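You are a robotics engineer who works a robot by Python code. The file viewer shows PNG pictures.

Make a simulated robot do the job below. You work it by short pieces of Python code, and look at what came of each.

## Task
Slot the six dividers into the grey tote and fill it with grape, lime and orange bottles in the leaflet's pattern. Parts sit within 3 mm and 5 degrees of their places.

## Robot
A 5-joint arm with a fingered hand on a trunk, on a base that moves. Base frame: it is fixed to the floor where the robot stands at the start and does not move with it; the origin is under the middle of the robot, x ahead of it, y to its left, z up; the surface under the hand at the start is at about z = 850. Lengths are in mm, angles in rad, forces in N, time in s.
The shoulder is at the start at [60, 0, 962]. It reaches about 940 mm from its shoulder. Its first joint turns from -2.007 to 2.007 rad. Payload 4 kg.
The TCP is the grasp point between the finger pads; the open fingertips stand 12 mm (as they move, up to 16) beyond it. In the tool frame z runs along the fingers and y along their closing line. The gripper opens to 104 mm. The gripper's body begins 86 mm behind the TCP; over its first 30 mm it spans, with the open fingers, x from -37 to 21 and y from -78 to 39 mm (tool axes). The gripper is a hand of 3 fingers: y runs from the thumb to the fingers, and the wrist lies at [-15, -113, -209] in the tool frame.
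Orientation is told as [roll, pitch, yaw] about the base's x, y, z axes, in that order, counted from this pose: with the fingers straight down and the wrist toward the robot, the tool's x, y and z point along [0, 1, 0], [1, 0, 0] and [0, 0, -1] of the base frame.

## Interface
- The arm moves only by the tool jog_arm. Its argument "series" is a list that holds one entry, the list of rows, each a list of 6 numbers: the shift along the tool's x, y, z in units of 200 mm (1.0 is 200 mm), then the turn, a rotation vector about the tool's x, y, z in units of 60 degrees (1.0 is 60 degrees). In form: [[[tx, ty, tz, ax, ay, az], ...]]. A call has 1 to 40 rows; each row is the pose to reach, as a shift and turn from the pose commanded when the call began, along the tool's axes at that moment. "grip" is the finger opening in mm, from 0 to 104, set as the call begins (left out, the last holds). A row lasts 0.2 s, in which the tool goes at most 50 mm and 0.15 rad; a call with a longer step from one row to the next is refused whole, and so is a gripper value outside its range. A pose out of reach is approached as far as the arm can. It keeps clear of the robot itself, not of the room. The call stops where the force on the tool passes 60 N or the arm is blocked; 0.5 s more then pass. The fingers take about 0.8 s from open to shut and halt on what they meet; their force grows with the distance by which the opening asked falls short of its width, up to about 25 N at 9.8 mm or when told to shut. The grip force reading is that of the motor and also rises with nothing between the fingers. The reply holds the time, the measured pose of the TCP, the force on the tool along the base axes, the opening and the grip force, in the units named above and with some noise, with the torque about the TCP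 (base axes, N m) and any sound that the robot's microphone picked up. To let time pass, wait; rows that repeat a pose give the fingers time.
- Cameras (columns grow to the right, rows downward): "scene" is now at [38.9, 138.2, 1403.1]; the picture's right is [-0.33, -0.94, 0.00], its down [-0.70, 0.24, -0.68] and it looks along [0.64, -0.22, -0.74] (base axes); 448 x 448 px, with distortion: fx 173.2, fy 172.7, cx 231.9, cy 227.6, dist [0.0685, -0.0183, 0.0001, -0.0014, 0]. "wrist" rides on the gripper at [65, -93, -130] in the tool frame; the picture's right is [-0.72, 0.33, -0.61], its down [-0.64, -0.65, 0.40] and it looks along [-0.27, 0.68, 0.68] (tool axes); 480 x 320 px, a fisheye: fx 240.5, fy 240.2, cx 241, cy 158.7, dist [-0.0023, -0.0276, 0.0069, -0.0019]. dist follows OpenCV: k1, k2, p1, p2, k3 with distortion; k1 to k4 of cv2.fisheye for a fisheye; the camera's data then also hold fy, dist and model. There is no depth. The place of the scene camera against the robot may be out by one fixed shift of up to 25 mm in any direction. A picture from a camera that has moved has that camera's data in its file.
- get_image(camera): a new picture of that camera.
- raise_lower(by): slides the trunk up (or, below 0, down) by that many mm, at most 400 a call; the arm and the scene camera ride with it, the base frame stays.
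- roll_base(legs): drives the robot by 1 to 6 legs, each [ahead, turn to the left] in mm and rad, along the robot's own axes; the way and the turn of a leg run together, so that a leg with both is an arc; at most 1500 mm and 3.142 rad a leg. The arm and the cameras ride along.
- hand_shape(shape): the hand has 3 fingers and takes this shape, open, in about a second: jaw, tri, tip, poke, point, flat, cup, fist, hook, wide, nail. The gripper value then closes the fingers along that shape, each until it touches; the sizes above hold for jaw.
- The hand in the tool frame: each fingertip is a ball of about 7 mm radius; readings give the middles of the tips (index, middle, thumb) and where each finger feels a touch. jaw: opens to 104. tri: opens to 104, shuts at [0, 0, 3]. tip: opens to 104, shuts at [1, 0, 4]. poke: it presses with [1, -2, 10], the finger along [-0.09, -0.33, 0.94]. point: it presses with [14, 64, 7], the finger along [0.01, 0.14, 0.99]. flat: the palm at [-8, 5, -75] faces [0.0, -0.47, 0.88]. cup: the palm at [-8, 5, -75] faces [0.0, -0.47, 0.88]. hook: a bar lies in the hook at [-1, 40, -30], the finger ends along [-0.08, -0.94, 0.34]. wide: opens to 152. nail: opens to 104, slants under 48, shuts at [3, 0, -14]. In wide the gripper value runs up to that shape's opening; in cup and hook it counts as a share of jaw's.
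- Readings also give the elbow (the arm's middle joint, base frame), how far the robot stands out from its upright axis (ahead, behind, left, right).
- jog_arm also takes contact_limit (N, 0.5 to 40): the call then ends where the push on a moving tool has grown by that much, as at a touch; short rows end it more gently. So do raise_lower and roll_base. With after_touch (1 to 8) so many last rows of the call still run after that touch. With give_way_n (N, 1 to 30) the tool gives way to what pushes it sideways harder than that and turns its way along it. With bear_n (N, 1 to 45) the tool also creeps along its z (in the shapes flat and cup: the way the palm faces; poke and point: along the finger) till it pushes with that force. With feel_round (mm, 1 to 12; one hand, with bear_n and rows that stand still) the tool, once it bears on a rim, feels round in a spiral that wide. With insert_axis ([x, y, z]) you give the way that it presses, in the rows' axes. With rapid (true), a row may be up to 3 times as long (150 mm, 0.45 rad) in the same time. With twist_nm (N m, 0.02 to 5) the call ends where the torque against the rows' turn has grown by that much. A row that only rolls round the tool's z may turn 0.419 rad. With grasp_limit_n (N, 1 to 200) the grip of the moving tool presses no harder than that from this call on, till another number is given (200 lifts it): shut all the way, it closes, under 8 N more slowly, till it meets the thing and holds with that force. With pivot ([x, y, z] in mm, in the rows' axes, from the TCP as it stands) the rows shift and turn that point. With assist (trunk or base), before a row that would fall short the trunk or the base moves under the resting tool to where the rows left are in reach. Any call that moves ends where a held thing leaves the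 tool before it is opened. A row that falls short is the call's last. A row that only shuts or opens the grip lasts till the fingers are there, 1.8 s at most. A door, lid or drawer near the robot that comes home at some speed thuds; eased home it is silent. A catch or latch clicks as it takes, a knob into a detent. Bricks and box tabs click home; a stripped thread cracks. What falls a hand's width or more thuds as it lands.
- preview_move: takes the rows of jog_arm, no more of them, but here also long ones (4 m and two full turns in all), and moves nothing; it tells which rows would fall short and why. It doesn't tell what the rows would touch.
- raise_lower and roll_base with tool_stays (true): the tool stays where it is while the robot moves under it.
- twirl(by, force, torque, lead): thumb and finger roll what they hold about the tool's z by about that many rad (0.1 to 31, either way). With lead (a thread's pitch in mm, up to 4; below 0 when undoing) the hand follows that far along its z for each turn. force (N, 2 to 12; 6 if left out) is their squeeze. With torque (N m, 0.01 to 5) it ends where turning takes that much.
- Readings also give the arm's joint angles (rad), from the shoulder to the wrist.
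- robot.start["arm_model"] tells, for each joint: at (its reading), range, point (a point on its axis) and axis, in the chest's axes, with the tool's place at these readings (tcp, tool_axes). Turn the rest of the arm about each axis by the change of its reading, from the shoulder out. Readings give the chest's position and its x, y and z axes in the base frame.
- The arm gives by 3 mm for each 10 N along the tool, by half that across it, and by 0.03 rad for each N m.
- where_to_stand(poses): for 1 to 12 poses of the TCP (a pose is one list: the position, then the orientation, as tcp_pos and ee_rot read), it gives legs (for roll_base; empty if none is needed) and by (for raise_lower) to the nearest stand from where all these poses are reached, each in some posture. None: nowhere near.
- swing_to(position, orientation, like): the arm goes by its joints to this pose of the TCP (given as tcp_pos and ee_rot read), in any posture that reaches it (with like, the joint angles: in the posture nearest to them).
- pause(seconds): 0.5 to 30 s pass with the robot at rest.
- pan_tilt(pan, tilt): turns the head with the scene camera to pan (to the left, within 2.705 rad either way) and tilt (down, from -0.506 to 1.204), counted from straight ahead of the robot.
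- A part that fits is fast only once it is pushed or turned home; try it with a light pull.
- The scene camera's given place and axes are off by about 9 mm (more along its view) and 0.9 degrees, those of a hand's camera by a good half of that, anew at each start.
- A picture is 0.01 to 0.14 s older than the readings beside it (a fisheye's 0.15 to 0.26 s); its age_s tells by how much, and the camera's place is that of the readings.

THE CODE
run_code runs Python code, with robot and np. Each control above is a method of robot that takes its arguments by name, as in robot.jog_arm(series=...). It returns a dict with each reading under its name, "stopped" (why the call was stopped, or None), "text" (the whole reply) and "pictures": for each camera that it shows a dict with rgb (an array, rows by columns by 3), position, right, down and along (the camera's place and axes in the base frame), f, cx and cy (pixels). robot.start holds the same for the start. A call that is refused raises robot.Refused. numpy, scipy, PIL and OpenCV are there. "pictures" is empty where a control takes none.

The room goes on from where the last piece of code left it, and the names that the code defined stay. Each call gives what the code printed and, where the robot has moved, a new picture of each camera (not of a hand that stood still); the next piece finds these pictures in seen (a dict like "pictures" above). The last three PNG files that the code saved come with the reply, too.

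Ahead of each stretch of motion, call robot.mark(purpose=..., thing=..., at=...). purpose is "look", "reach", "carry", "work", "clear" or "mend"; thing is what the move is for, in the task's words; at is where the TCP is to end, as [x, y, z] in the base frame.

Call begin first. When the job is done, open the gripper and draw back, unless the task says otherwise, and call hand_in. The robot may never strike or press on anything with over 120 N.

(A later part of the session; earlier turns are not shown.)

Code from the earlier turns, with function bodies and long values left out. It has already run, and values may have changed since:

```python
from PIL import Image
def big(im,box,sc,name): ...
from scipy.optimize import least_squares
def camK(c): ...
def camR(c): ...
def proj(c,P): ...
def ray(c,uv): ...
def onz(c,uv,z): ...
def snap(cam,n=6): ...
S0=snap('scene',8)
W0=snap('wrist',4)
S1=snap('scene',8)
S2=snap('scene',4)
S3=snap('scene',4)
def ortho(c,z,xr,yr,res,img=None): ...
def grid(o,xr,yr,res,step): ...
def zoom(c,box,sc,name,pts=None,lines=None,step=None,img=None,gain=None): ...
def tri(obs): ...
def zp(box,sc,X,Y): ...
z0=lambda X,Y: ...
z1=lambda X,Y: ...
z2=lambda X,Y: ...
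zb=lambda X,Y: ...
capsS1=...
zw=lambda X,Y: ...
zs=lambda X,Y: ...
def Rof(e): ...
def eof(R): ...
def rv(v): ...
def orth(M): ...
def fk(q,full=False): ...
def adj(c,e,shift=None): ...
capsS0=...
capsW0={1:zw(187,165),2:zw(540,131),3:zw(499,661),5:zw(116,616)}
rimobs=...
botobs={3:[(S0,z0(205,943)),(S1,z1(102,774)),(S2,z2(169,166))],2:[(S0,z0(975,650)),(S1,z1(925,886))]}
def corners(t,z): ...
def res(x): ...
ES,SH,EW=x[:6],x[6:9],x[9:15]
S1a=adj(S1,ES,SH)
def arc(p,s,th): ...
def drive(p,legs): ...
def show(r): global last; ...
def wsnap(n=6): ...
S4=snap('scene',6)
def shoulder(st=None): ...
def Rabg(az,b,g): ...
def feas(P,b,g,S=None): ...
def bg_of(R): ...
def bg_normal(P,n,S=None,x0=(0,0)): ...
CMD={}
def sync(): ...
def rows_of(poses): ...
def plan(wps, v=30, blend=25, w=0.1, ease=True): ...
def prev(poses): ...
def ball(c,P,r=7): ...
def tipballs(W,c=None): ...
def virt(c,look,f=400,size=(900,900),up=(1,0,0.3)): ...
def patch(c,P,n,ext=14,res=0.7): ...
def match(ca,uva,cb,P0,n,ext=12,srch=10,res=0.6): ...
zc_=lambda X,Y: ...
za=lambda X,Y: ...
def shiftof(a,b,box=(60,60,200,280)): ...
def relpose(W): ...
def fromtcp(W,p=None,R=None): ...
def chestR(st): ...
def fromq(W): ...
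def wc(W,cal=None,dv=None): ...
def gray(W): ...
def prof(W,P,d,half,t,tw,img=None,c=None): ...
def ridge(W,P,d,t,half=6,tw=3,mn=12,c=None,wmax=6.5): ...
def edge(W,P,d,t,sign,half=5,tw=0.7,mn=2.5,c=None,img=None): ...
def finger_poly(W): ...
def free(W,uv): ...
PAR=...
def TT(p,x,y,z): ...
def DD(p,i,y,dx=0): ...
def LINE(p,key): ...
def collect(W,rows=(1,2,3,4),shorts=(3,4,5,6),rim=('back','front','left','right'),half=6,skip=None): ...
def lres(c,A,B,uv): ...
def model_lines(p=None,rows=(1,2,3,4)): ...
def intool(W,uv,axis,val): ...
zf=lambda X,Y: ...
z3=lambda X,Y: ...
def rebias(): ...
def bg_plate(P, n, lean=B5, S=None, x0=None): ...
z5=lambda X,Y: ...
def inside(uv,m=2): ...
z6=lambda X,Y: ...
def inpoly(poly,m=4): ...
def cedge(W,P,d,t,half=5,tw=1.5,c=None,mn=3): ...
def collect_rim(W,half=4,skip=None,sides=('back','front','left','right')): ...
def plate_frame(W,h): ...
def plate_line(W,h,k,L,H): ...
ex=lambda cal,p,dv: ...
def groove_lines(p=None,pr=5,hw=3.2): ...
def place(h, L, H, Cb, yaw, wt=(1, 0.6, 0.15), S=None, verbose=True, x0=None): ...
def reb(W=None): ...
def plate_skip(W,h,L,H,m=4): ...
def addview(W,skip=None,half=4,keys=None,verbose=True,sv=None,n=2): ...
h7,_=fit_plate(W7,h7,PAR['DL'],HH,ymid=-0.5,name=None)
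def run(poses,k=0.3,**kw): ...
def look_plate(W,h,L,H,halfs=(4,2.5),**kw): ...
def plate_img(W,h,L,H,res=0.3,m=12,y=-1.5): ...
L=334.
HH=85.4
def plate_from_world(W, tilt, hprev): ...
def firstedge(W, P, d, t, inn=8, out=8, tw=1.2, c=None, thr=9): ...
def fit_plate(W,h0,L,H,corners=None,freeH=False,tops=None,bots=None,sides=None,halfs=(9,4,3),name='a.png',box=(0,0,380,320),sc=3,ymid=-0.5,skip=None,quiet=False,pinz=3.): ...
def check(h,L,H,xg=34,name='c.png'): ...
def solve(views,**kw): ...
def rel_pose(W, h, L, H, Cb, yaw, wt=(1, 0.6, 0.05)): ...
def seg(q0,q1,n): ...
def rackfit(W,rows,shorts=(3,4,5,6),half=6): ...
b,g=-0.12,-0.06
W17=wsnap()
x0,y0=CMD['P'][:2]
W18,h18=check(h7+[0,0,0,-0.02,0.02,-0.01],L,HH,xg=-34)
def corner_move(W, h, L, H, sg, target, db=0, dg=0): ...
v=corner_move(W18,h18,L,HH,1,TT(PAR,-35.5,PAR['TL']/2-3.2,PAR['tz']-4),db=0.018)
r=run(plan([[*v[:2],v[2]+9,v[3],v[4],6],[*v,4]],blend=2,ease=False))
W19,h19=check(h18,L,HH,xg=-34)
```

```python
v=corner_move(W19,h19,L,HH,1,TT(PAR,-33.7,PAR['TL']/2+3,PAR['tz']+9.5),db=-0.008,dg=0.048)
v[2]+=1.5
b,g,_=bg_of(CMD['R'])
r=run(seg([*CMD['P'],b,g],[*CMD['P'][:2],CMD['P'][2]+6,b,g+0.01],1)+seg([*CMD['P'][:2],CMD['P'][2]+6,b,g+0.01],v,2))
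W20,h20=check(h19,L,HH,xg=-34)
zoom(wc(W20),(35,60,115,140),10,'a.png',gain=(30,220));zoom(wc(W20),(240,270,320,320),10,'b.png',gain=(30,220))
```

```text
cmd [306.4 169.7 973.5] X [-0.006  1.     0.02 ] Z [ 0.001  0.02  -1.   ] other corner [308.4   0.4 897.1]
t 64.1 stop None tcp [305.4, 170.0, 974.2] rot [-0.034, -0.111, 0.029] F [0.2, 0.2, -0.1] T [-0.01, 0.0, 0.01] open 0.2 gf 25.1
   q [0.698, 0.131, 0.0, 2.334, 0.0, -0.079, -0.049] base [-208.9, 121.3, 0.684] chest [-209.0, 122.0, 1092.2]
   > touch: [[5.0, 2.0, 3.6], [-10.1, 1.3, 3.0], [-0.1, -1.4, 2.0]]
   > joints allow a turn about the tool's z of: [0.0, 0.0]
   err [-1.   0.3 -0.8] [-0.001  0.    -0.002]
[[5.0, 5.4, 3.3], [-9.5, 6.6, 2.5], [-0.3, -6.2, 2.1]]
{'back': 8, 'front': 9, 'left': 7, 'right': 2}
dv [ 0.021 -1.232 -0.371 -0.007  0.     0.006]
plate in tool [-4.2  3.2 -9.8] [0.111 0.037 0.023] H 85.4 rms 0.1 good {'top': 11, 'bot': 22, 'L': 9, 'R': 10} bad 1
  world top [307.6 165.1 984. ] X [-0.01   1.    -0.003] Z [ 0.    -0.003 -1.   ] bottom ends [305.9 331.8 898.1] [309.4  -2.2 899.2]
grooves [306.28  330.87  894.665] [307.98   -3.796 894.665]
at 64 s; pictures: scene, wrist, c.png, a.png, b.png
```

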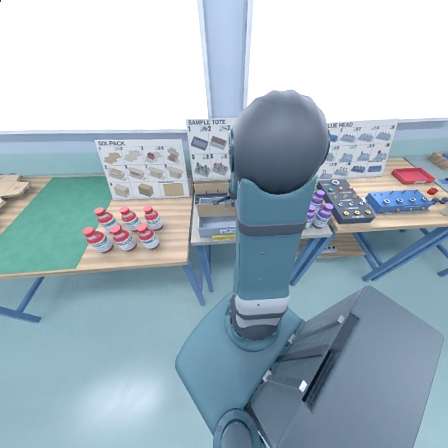

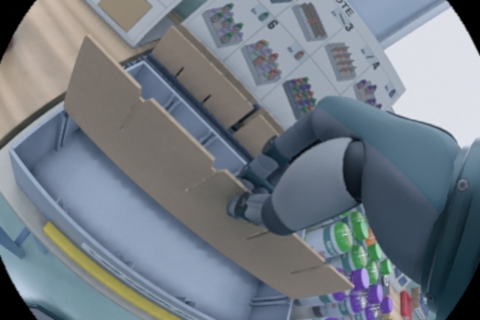

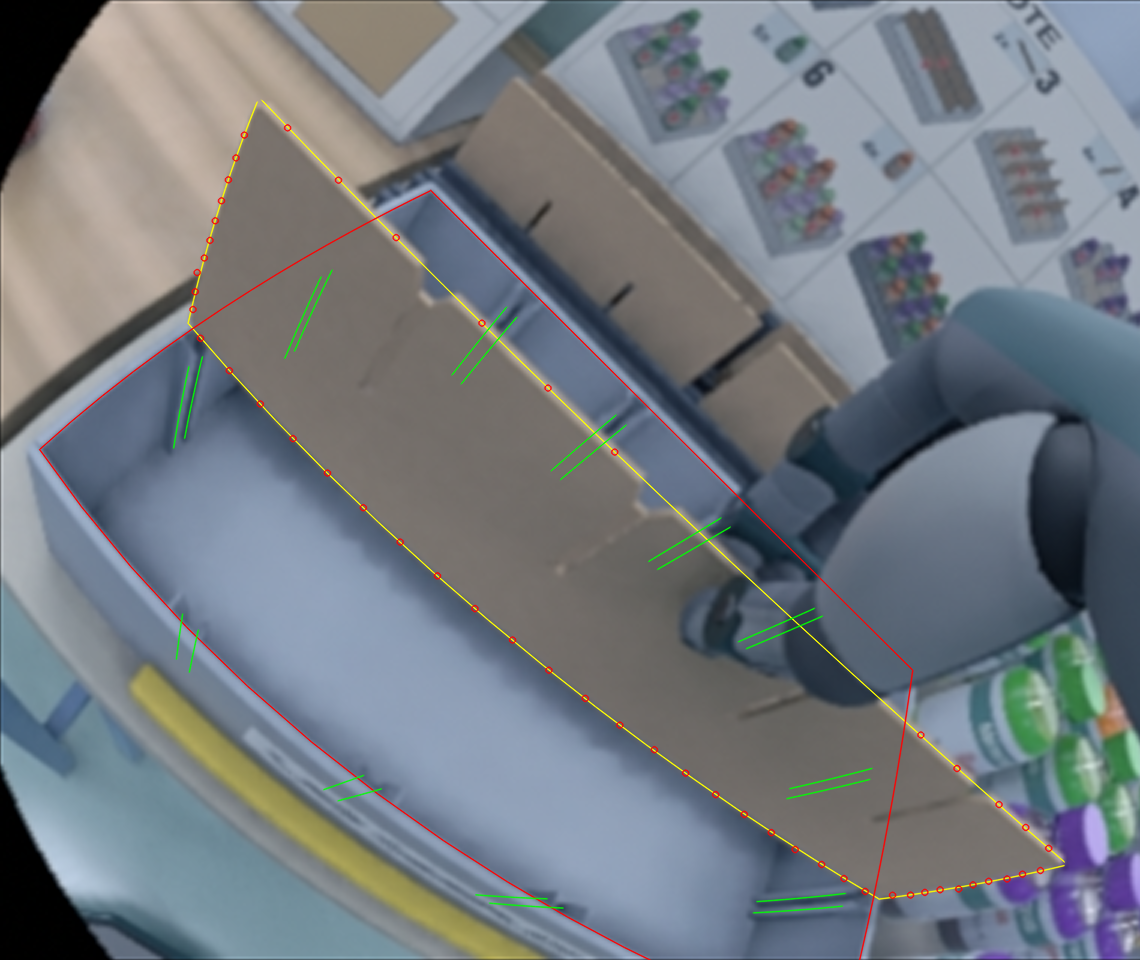

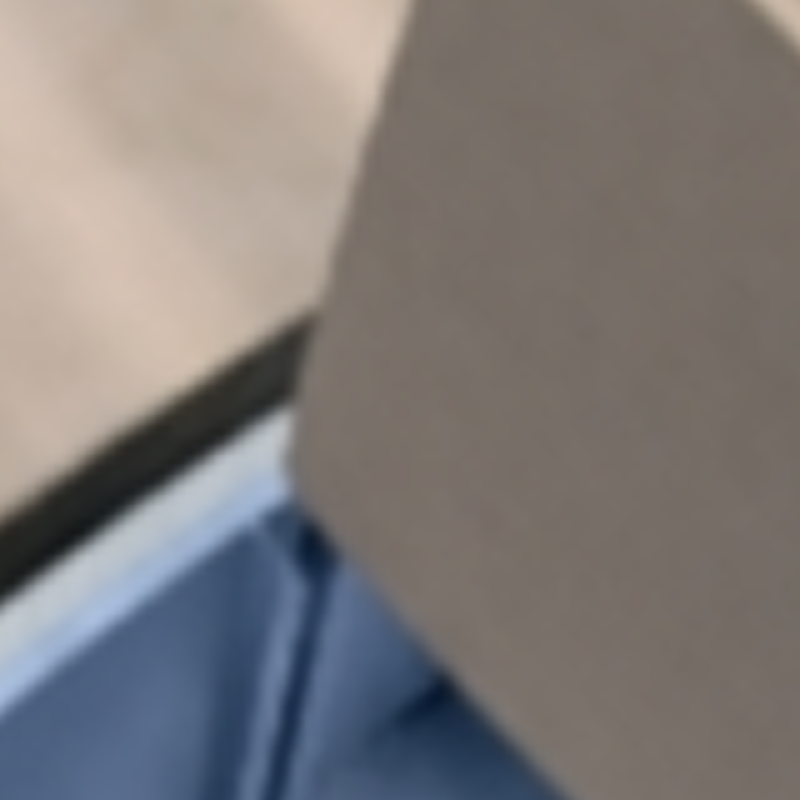

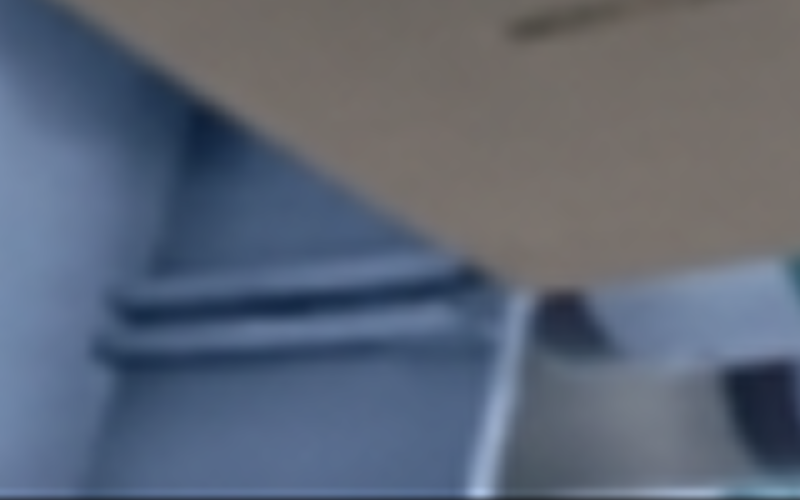

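```python
b,g,_=bg_of(CMD['R']);x,y,z=CMD['P'];x-=0.4
wp=[[x,y+2.6,z,b,g],[x,y+2.6,z-7.5,b,g],[x,y-4.4,z-7.8,b,g],[x,y-3.8,z-16,b,g],[x,y-1.8,z-30,b,g]]
pp=seg(wp[0],wp[0],1)+seg(wp[0],wp[1],2)+seg(wp[1],wp[2],2)+seg(wp[2],wp[3],2)+seg(wp[3],wp[4],3)
r=run(pp,contact_limit=6)
W21,h21=check(h20,L,HH,xg=-34)
zoom(wc(W21),(35,40,115,140),9,'a.png',gain=(30,220));zoom(wc(W21),(240,270,320,320),10,'b.png',gain=(30,220))
```

```text
t 66.5 stop stopped in row 10: the force on the tool changed by as much as was asked; the commanded pose now lies on the row's line, as far along as the tool got tcp [305.2, 167.5, 954.9] rot [-0.033, -0.11, 0.024] F [-0.1, -0.6, 0.3] T [0.03, 0.01, 0.0] open 0.1 gf 24.4
   q [0.703, 0.178, 0.0, 2.347, 0.0, -0.14, -0.047] base [-208.9, 121.3, 0.684] chest [-208.8, 122.0, 1092.2]
   > touch: [[4.9, 2.1, 3.4], [-10.1, 1.3, 3.0], [-0.3, -1.4, 1.5]]
   > joints allow a turn about the tool's z of: [0.0, 0.0]
   > stopped in row 10: the force on the tool changed by as much as was asked; the commanded pose now lies on the row's line, as far along as the tool got
   err [-0.5  0.9  0.1] [ 0.     0.001 -0.   ]
[[5.0, 5.4, 3.3], [-10.0, 5.8, 4.4], [-0.3, -6.2, 2.1]]
{'back': 8, 'front': 10, 'left': 7, 'right': 2}
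dv [-0.251 -1.119 -0.407 -0.002 -0.001  0.001]
plate in tool [-5.8  3.4 -9.1] [0.115 0.129 0.018] H 85.4 rms 0.12 good {'top': 8, 'bot': 22, 'L': 10, 'R': 9} bad 0
  world top [307.4 161.  964.1] X [-0.011  0.996  0.094] Z [-0.005  0.094 -0.996] bottom ends [305.2 335.3 894.9] [308.8   2.8 863.3]
grooves [306.574 330.414 894.79 ] [307.527  -4.126 894.79 ]
at 67 s; pictures: scene, wrist, c.png, a.png, b.png
```

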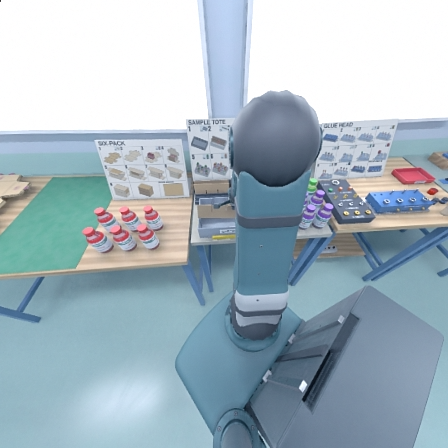

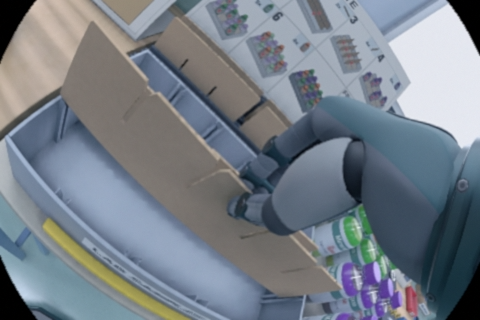

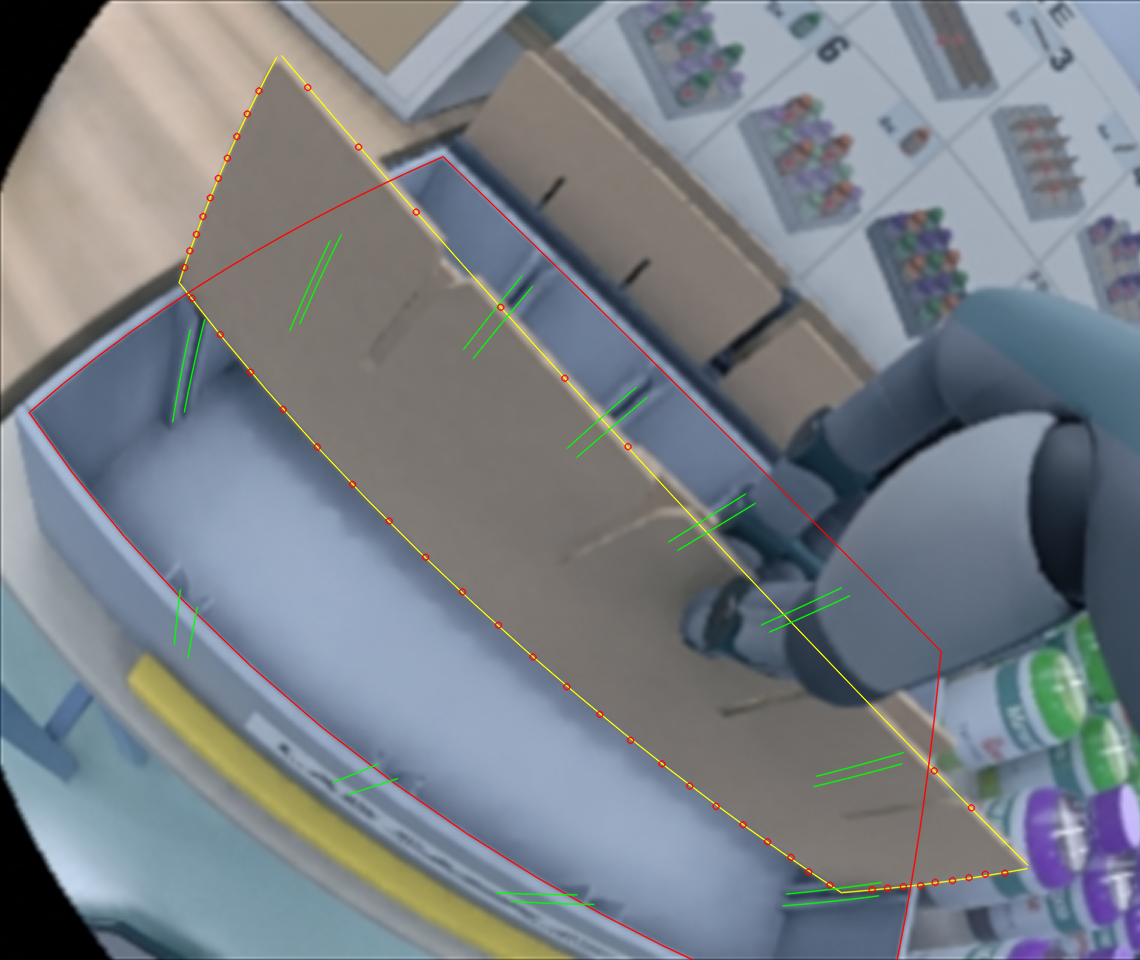

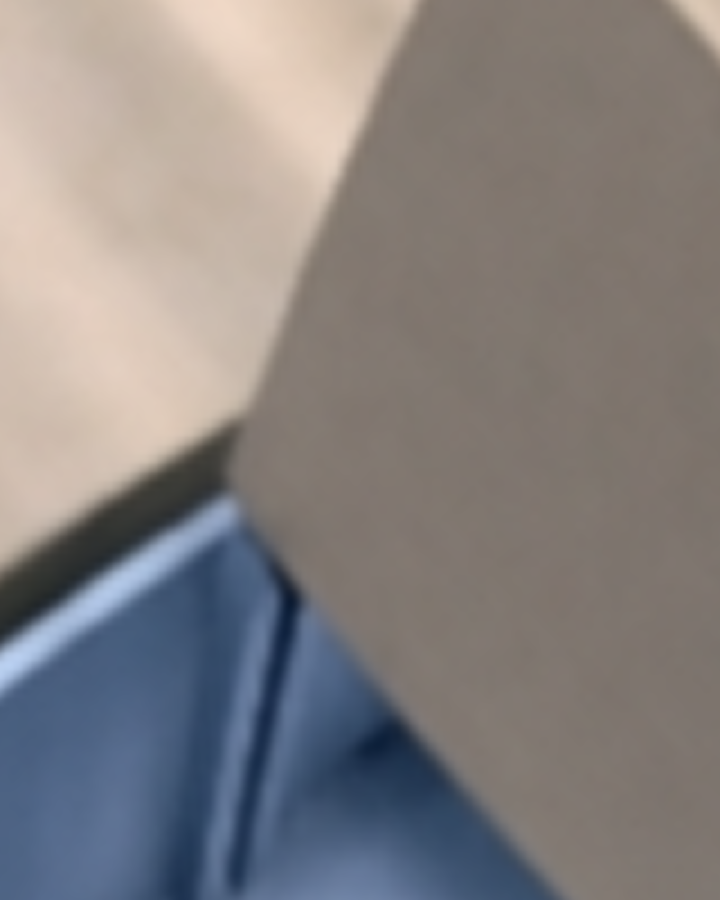

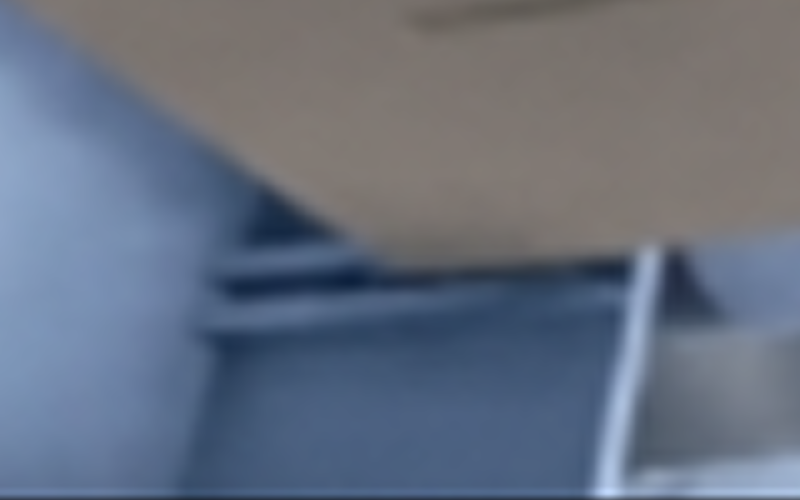

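```python
robot.mark(purpose="mend",thing="second long divider",at=[306,164,966])
v=corner_move(W21,h21,L,HH,1,TT(PAR,-33.7,PAR['TL']/2-1.2,PAR['tz']+3.5),db=0,dg=-0.05)
v[4]-=0.012;v[1]-=1.0;v[2]+=1.5
b,g,_=bg_of(CMD['R']);q0=np.r_[CMD['P'],b,g];q1=np.r_[q0[0],q0[1]-0.5,v[2],v[3],v[4]]
r=run(seg(q0,q1,3)+seg(q1,v,2))
W22,h22=check(h21,L,HH,xg=-34)
zoom(wc(W22),(35,40,115,140),9,'a.png',gain=(30,220));zoom(wc(W22),(240,270,320,320),10,'b.png',gain=(30,220))
```

```text
cmd [312.7 163.  964. ] X [-0.043  0.997  0.06 ] Z [-0.008  0.06  -0.998] other corner [321.2  -3.9 878.2]
t 67.9 stop None tcp [312.1, 162.8, 966.8] rot [-0.079, -0.103, 0.073] F [-0.6, 2.7, 1.0] T [0.01, 0.01, -0.06] open 0.1 gf 25.4
   q [0.707, 0.166, 0.0, 2.313, 0.0, -0.089, -0.113] base [-208.9, 121.3, 0.684] chest [-209.1, 122.3, 1092.2]
   > touch: [[4.5, 1.3, 3.3], [-8.9, 1.0, 2.4], [0.0, -1.2, 3.2]]
   > joints allow a turn about the tool's z of: [0.0, 0.0]
   err [-0.6  0.8  1.3] [-0.003  0.005  0.004]
[[5.0, 5.4, 3.3], [-10.0, 5.8, 4.4], [-0.3, -6.2, 2.1]]
{'back': 8, 'front': 9, 'left': 6, 'right': 1}
dv [-1.152  0.195 -0.686  0.001  0.002  0.001]
plate in tool [-5.5  3.2 -9.5] [0.148 0.115 0.069] H 85.4 rms 0.1 good {'top': 10, 'bot': 22, 'L': 9, 'R': 10} bad 1
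  world top [313.5 158.4 976.3] X [-0.001  0.999  0.04 ] Z [-0.046  0.04  -0.998] bottom ends [309.4 328.7 897.7] [309.6  -5.  884.3]
grooves [306.53  330.619 894.843] [307.684  -3.66  894.843]
at 68 s; pictures: scene, wrist, c.png, a.png, b.png
```

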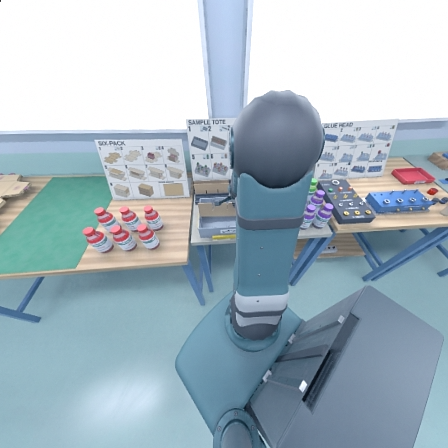

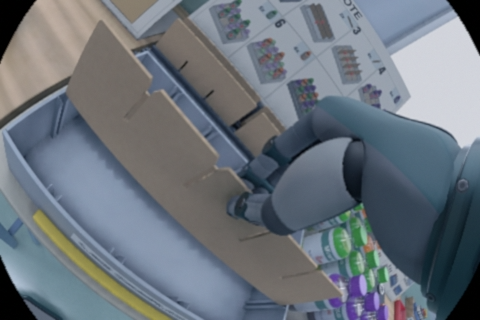

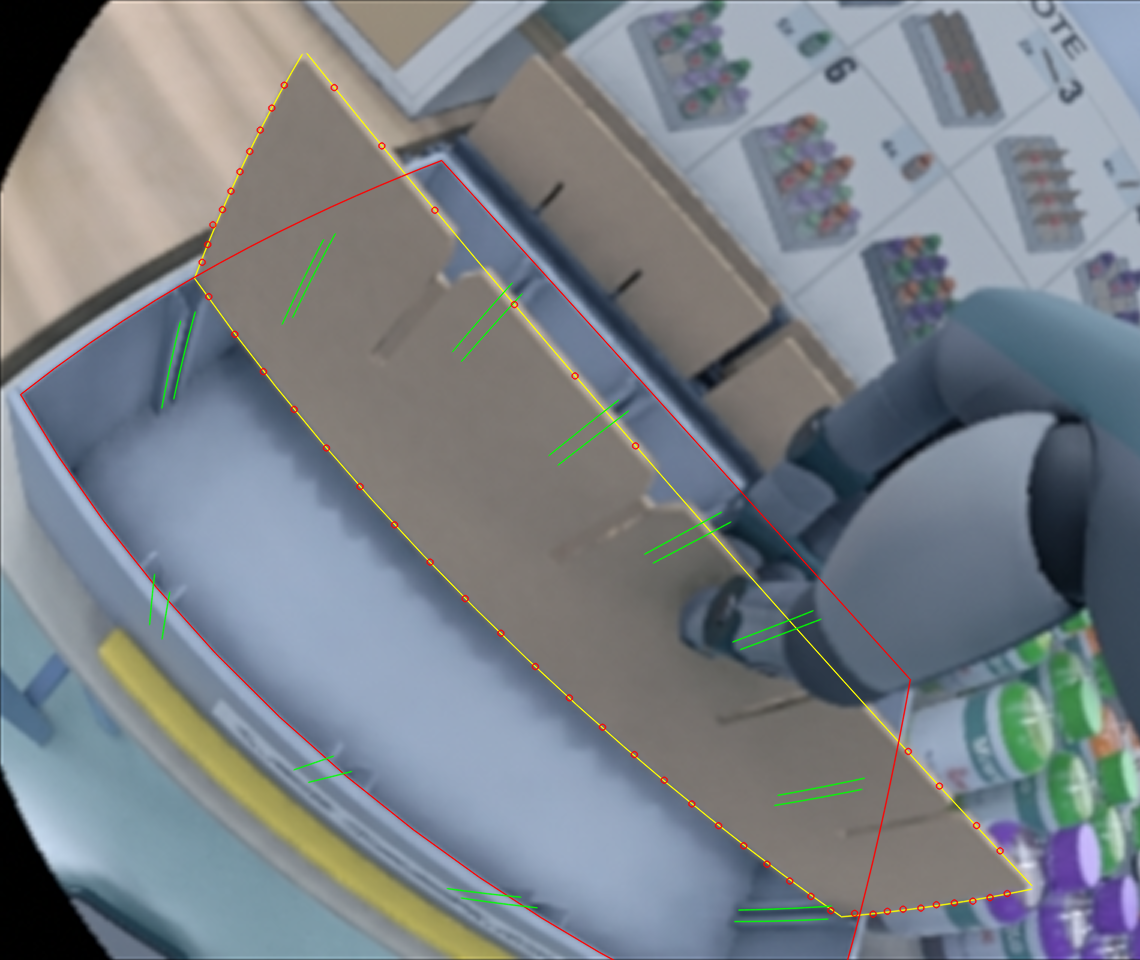

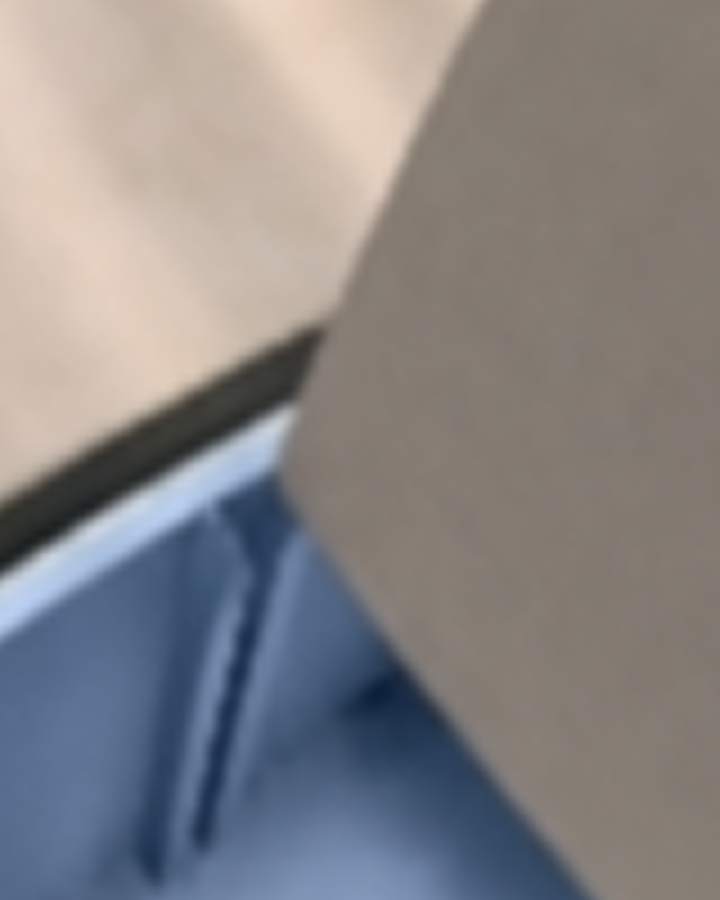

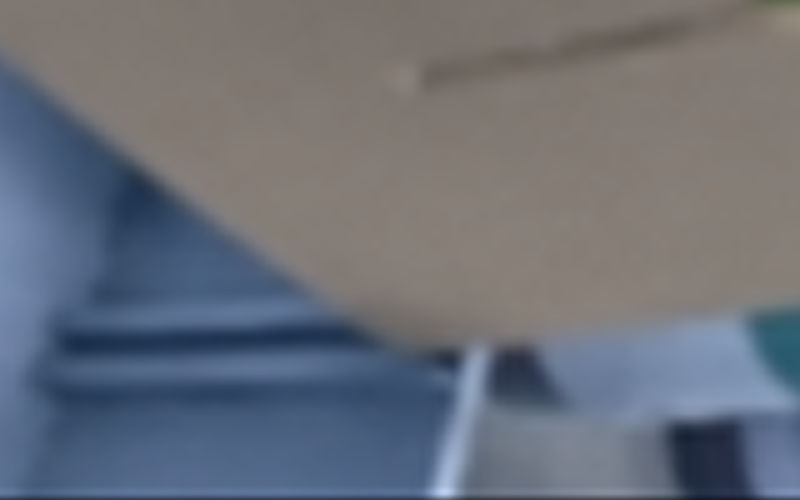

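```python
robot.mark(purpose="carry",thing="second long divider",at=[306,167,902])
b,g,_=bg_of(CMD['R']);x,y,z=CMD['P'];print(x,y,z)
wp=[[x-2.6,y,z-1,b,g],[x-3,y,z-9,b,g],[x-5.5,y+1.5,z-19,b,g]]
r=run(seg(wp[0],wp[0],1)+seg(wp[0],wp[1],2)+seg(wp[1],wp[2],2),contact_limit=6,k=0)
W23,h23=check(h22,L,HH,xg=-34)
```

```text
312.68854610503354 161.98971849249688 965.498934915433
t 69.3 stop stopped in row 4: the force on the tool changed by as much as was asked; the commanded pose now lies on the row's line, as far along as the tool got tcp [310.5, 163.9, 961.1] rot [-0.079, -0.105, 0.073] F [0.3, 4.8, 1.8] T [0.06, 0.0, -0.04] open 0.1 gf 24.9
   q [0.705, 0.176, 0.0, 2.323, 0.0, -0.112, -0.113] base [-209.0, 121.3, 0.684] chest [-209.1, 122.4, 1092.2]
   > touch: [[5.4, 2.1, 3.0], [-8.0, 0.4, 3.2], [-0.3, -2.2, 2.7]]
   > joints allow a turn about the tool's z of: [0.0, 0.0]
   > stopped in row 4: the force on the tool changed by as much as was asked; the commanded pose now lies on the row's line, as far along as the tool got
   err [ 0.6  1.9 -0. ] [-0.003  0.003  0.004]
[[5.0, 5.4, 3.3], [-10.0, 5.8, 4.4], [-0.3, -6.2, 2.1]]
{'back': 8, 'front': 9, 'left': 7, 'right': 1}
dv [-0.859  0.118 -0.475  0.001  0.002 -0.   ]
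plate in tool [-4.8  3.2 -9.5] [0.145 0.098 0.063] H 85.4 rms 0.11 good {'top': 11, 'bot': 21, 'L': 9, 'R': 9} bad 1
  world top [312.1 160.1 970.8] X [-0.005  1.     0.023] Z [-0.041  0.023 -0.999] bottom ends [307.8 329.  889.3] [309.5  -4.9 881.6]
grooves [306.462 330.661 894.895] [307.733  -3.452 894.895]
at 69 s; pictures: scene, wrist, c.png
```

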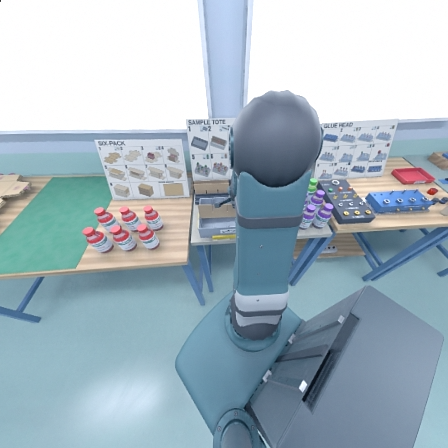

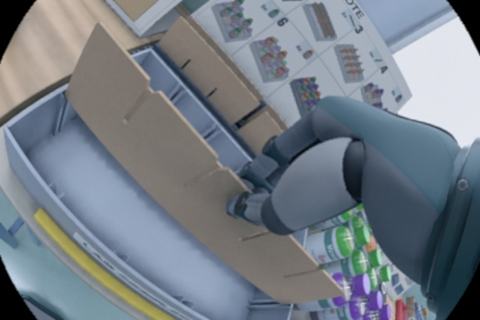

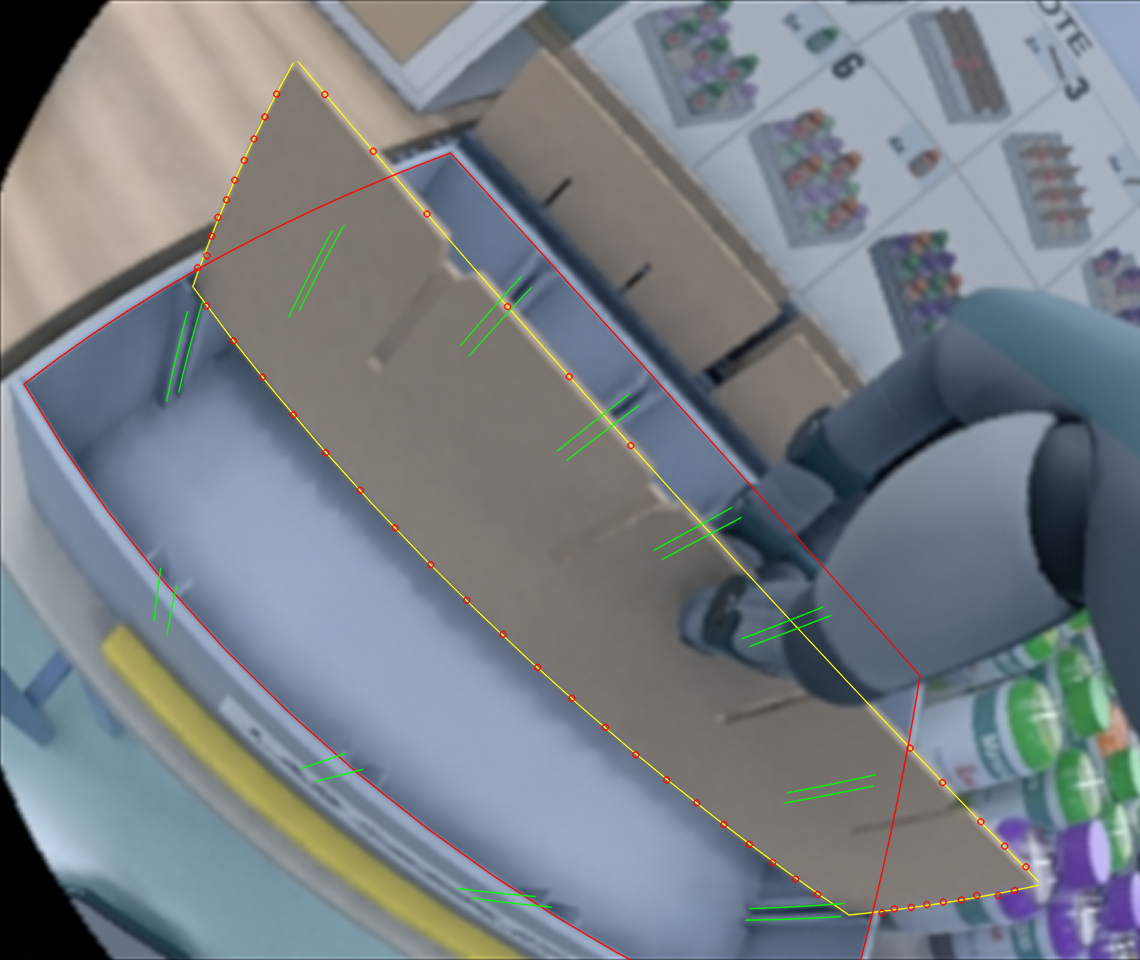

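```python
b,g,_=bg_of(CMD['R']);z=CMD['P'][2]
r=run(plan([[308,166,z-3,b,g,3],[305.8,167,z-20,b-0.01,g+0.01,5],[305.6,167.5,908,b-0.015,g+0.015,5],[305.6,167.5,896,b-0.015,g+0.015,2.5]],blend=2,ease=False),contact_limit=6,k=0)
W24=wsnap()
h24,_=fit_plate(W24,h23,L,HH,halfs=(7,3),sides=[4,7,10,13],name='c.png')
```

```text
t 73.2 stop stopped in row 17: the force on the tool changed by as much as was asked; the commanded pose now lies on the row's line, as far along as the tool got tcp [307.3, 167.6, 901.4] rot [-0.072, -0.123, 0.075] F [0.9, -2.3, 0.8] T [0.01, -0.05, -0.09] open 0.3 gf 25.1
   q [0.698, 0.332, 0.0, 2.368, 0.0, -0.332, -0.103] base [-209.0, 121.3, 0.684] chest [-209.2, 121.7, 1092.1]
   > touch: [[7.3, 2.1, 3.0], [-10.8, 1.2, 2.6], [0.5, -0.7, 3.3]]
   > joints allow a turn about the tool's z of: [0.0, 0.0]
   > stopped in row 17: the force on the tool changed by as much as was asked; the commanded pose now lies on the row's line, as far along as the tool got
   err [1.7 0.1 0. ] [-0.005  0.001  0.008]
plate in tool [ -9.1   1.8 -10.6] [0.116 0.087 0.042] H 85.4 rms 0.04 good {'top': 10, 'bot': 2, 'L': 4, 'R': 4} bad 0
  world top [308.3 159.3 912.7] X [-0.03   0.999  0.018] Z [ 0.007  0.019 -1.   ] bottom ends [303.9 327.8 830.4] [314.1  -6.  824.2]
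at 73 s; pictures: scene, wrist, c.png
```

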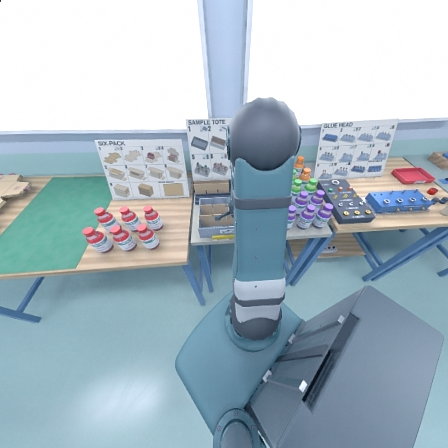

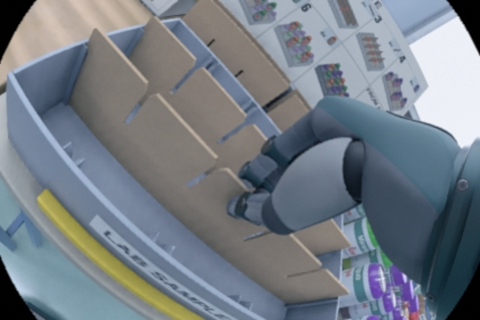

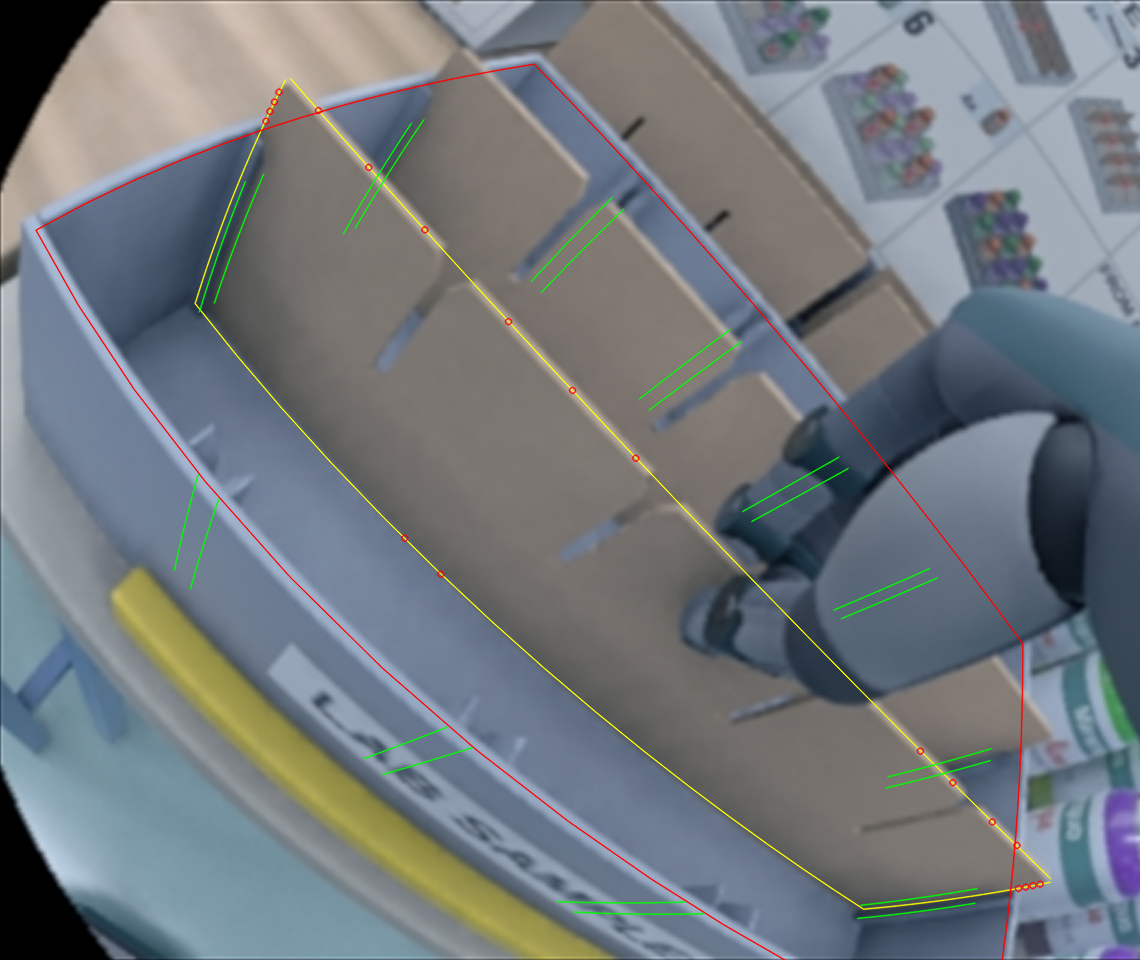

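```python
robot.mark(purpose="clear",thing="second long divider",at=[300,150,1000])
P=CMD['P'].copy();b,g,_=bg_of(CMD['R'])
r=run(seg([*P,b,g],[*P,b,g],2)+plan([[P[0],P[1],928,b,g,9],[P[0]-4,P[1],1000,b,-0.05,25]],blend=8),grip=14,k=0.5)
W25=wsnap()
addview(W25,half=4,verbose=True)
c=wc(W25)
def longtops(W,z=911,half=6):
    c=wc(W);out=[]
    for xg in(-33.7,33.7):
        Q=[]
        for y in [k*67.3+o for k in range(-2,3) for o in(-16,16)]:
            m=ridge(W,TT(PAR,xg,y,z),[1,0,0],[0,1,0],half=half,tw=3,c=c,mn=9)
            if m is not None and free(W,m[0]):Q.append((round(y),round(float(m[2]),1)));out.append(m[0])
        print('long',xg,Q)
    return out
pts=longtops(W25)
zoom(c,(0,0,380,320),3,'c.png',pts=pts,lines=model_lines(rows=(3,4)))
```

```text
t 76.2 stop None tcp [301.6, 169.5, 1000.2] rot [-0.037, -0.12, 0.033] F [-0.5, -0.1, -0.3] T [0.03, 0.01, 0.0] open 12.4 gf 0.1
   q [0.698, 0.061, 0.0, 2.332, 0.0, -0.017, -0.052] base [-208.9, 121.3, 0.684] chest [-209.0, 122.0, 1092.2]
   > joints allow a turn about the tool's z of: [0.0, 0.0]
   err [0.  2.  0.2] [-0.002  0.006  0.005]
chi2 201.7 n 799 cal [ 0.42 -3.29  0.78] [ 0.003 -0.005 -0.002] sd [2.43 0.67 0.94] [0.002 0.001 0.003]
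tx=341.0(0.8) ty=163.3(2.4) tyaw=0.002651(0.0026) TL=334.1(0.8) TW=198.6(0.4) tz=895.0(0.8) dz=908.9(0.7) dyaw=0.002466(0.0026) d1=484.8(0.8) d2=515.2(0.9) d3=545.6(0.9) d4=575.7(1.0) dy1=164.0(2.5) dy2=163.9(2.5) DL=330.6(1.1) dy3=269.7(2.6) dy4=269.5(2.6) dy5=59.1(2.5) dy6=59.7(2.6) DS=196.4(0.7)
  view 0 [-0.12 -0.15  0.14] [ 0.    -0.    -0.002]
  view 1 [ 0.2  -0.88  0.08] [-0.003 -0.     0.   ]
  view 2 [-0.74 -0.57  0.35] [-0.002  0.001  0.001]
  view 3 [-0.75  0.34 -0.48] [ 0.003 -0.002 -0.001]
  view 4 [ 1.68  0.88 -0.75] [ 0.001 -0.001 -0.001]
  view 5 [ 0.69  0.01 -0.34] [ 0.001 -0.002 -0.001]
  view 6 [-0.43  0.47  0.21] [ 0.002  0.002 -0.001]
  view 7 [ 0.64 -0.06  0.37] [ 0.    -0.001 -0.002]
  view 8 [-0.72  0.69  0.44] [0.003 0.002 0.001]
  view 9 [-0.24  1.08 -0.24] [ 0.006  0.002 -0.002]
  view 10 [0.26 0.57 0.27] [ 0.002 -0.    -0.001]
  view 11 [-0.05 -1.18 -0.9 ] [-0.004 -0.001  0.002]
  view 12 [0.87 0.17 1.42] [-0.002 -0.001 -0.002]
  view 13 [ 0.5   0.16 -1.12] [-0.     0.     0.002]
  view 14 [1.4  0.57 1.31] [ 0.    -0.001  0.   ]
  view 15 [-1.37  0.4   0.94] [0.001 0.001 0.   ]
  view 16 [ 0.38 -1.01 -0.21] [-0.007  0.001  0.006]
  view 17 [ 0.03 -1.09 -0.26] [-0.002 -0.002  0.001]
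  view 18 [-1.02  0.27 -0.64] [0.002 0.002 0.001]
  view 19 [-0.83  0.21 -0.47] [0.002 0.002 0.   ]
  view 20 [-0.36 -0.89 -0.22] [-0.003  0.    -0.002]
  off: [((0, ('end', 2, 1)), [-0.6]), ((1, ('end', 5, -1)), [1.9]), ((2, ('end', 4, -1)), [-0.8])]
{'back': 9, 'front': 10, 'left': 15, 'right': 8}
long -33.7 [(-151, 0.1), (-119, 0.1), (-83, 0.1), (-51, 0.0), (-16, 0.0), (16, -0.0), (51, -0.0), (83, -0.1), (119, -0.1), (151, -0.1)]
long 33.7 [(-16, 0.7), (16, 0.8), (51, 0.7), (83, 0.6), (119, 0.6), (151, 0.6)]
at 76 s; pictures: scene, wrist, c.png
```

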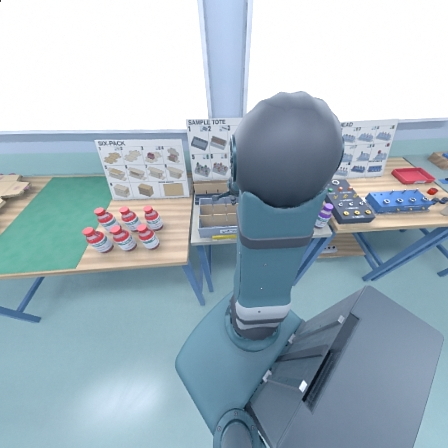

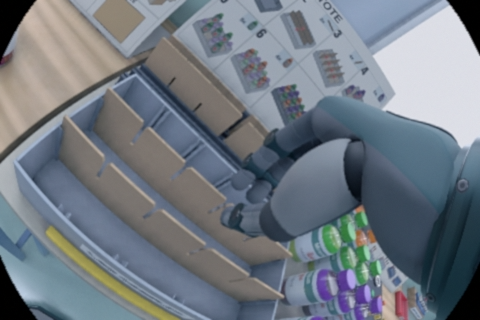

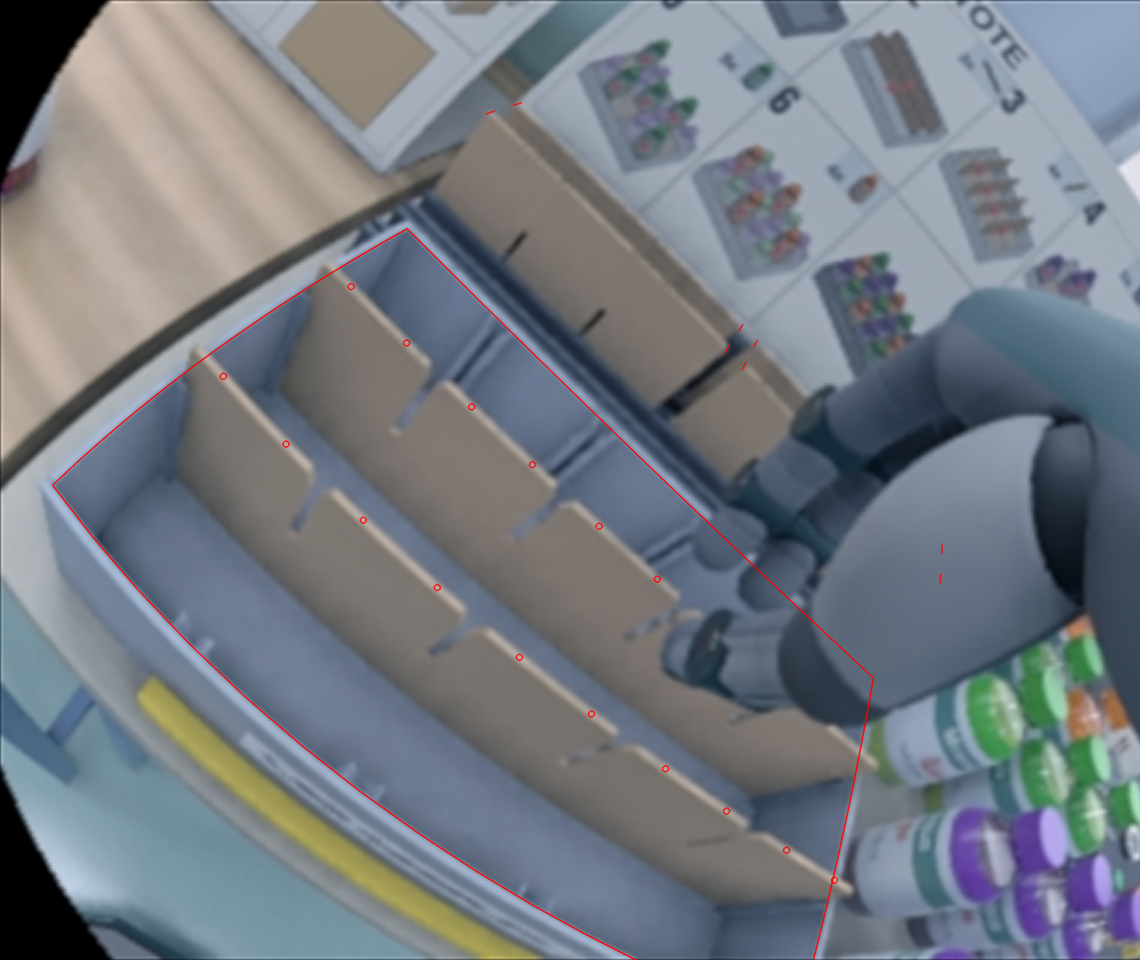

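```python
TO=np.array([PAR['tx']-1.5,PAR['ty'],PAR['tyaw'],PAR['TL']+5,PAR['TW']+5])
Wc0=wc(W0)
capsW25={}
def res2(x):
    es,sh,zt,zc,C=x[:6],x[6:9],x[9],x[10],x[11:].reshape(-1,2)
    o=[es[:3]/6,es[3:]/0.009,sh/12]
    A={id(c):adj(c,es,sh) for c in (S0,S1,S2)}
    for i,ob in rimobs.items():
        for c,uv in ob:o.append((proj(A[id(c)],corners(TO,895)[i])[0]-uv)/0.4)
    for i,ob in botobs.items():
        for c,uv in ob:o.append((proj(A[id(c)],corners(TO,zt)[i])[0]-uv)/0.6)
    for i in range(13):
        Pp=[*C[i],zc]
        o.append((proj(A[id(S1)],Pp)[0]-capsS1[i])/0.4)
        if i in capsS0:o.append((proj(A[id(S0)],Pp)[0]-capsS0[i])/0.4)
        if i in capsW0:o.append((proj(Wc0,Pp)[0]-capsW0[i])/2)
    return np.concatenate(o)
so=least_squares(res2,np.r_[ES,SH,825,950,onz(S1a,capsS1[:13],950)[:,:2].ravel()],x_scale='jac');x=so.x
ES,SH=x[:6],x[6:9];print(so.cost*2,len(so.fun)-len(x),ES,SH,'table',x[9],'cap',x[10]);CAPS0=x[11:].reshape(-1,2);print(CAPS0.round(0).tolist())
S1a=adj(S1,ES,SH);S2a=adj(S2,ES,SH);S3a=adj(S3,ES,SH);S0a=adj(S0,ES,SH);S4a=adj(S4,ES,rv([0,0,0.687])@SH)
print('left table corner',onz(S2a,[[283,271],[261,68]],825),onz(S1a,[[171,297]],825),onz(S4a,[[188,261]],825))
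print('legs',onz(S2a,[[258,293],[273,304],[253,171]],0),onz(S1a,[[203,315],[215,301]],0),onz(S3a,[[176,245],[176,201]],0))
print('right table edge',onz(S3a,[[133,257],[150,162],[157,122],[135,262]],825))
xr=(-500,700);yr=(-1300,1300)
Image.fromarray(np.vstack([grid(ortho(S4a,z,xr,yr,2.2),xr,yr,2.2,200) for z in (0,825)])).save('a.png')
zoom(S4,(160,200,448,330),4,'b.png',step=20)
```

```text
40.46410170353703 60 [ 7.881  2.527  3.044 -0.005  0.01   0.012] [ 7.064 11.374 -0.708] table 821.9984970728929 cap 954.5800703358814
[[661.0, -105.0], [656.0, -186.0], [685.0, -270.0], [560.0, -267.0], [561.0, -106.0], [561.0, -186.0], [474.0, -111.0], [467.0, -187.0], [466.0, -267.0], [373.0, -108.0], [373.0, -188.0], [373.0, -267.0], [279.0, -100.0]]
left table corner [[ 112.524  389.869  825.   ]
 [ 115.336 1641.737  825.   ]] [[118.348 383.128 825.   ]] [[104.459 382.024 825.   ]]
legs [[ 148.495  414.689    0.   ]
 [ 251.568  343.679    0.   ]
 [ 161.165 1627.427    0.   ]] [[152.664 408.136   0.   ]
 [252.406 341.66    0.   ]] [[  265.619  -991.047     0.   ]
 [  273.684 -1662.082     0.   ]]
right table edge [[  215.716  -331.365   825.   ]
 [  226.031 -1042.693   825.   ]
 [  230.086 -1732.351   825.   ]
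 [  205.059  -307.623   825.   ]]
at 76 s; pictures: a.png, b.png
```

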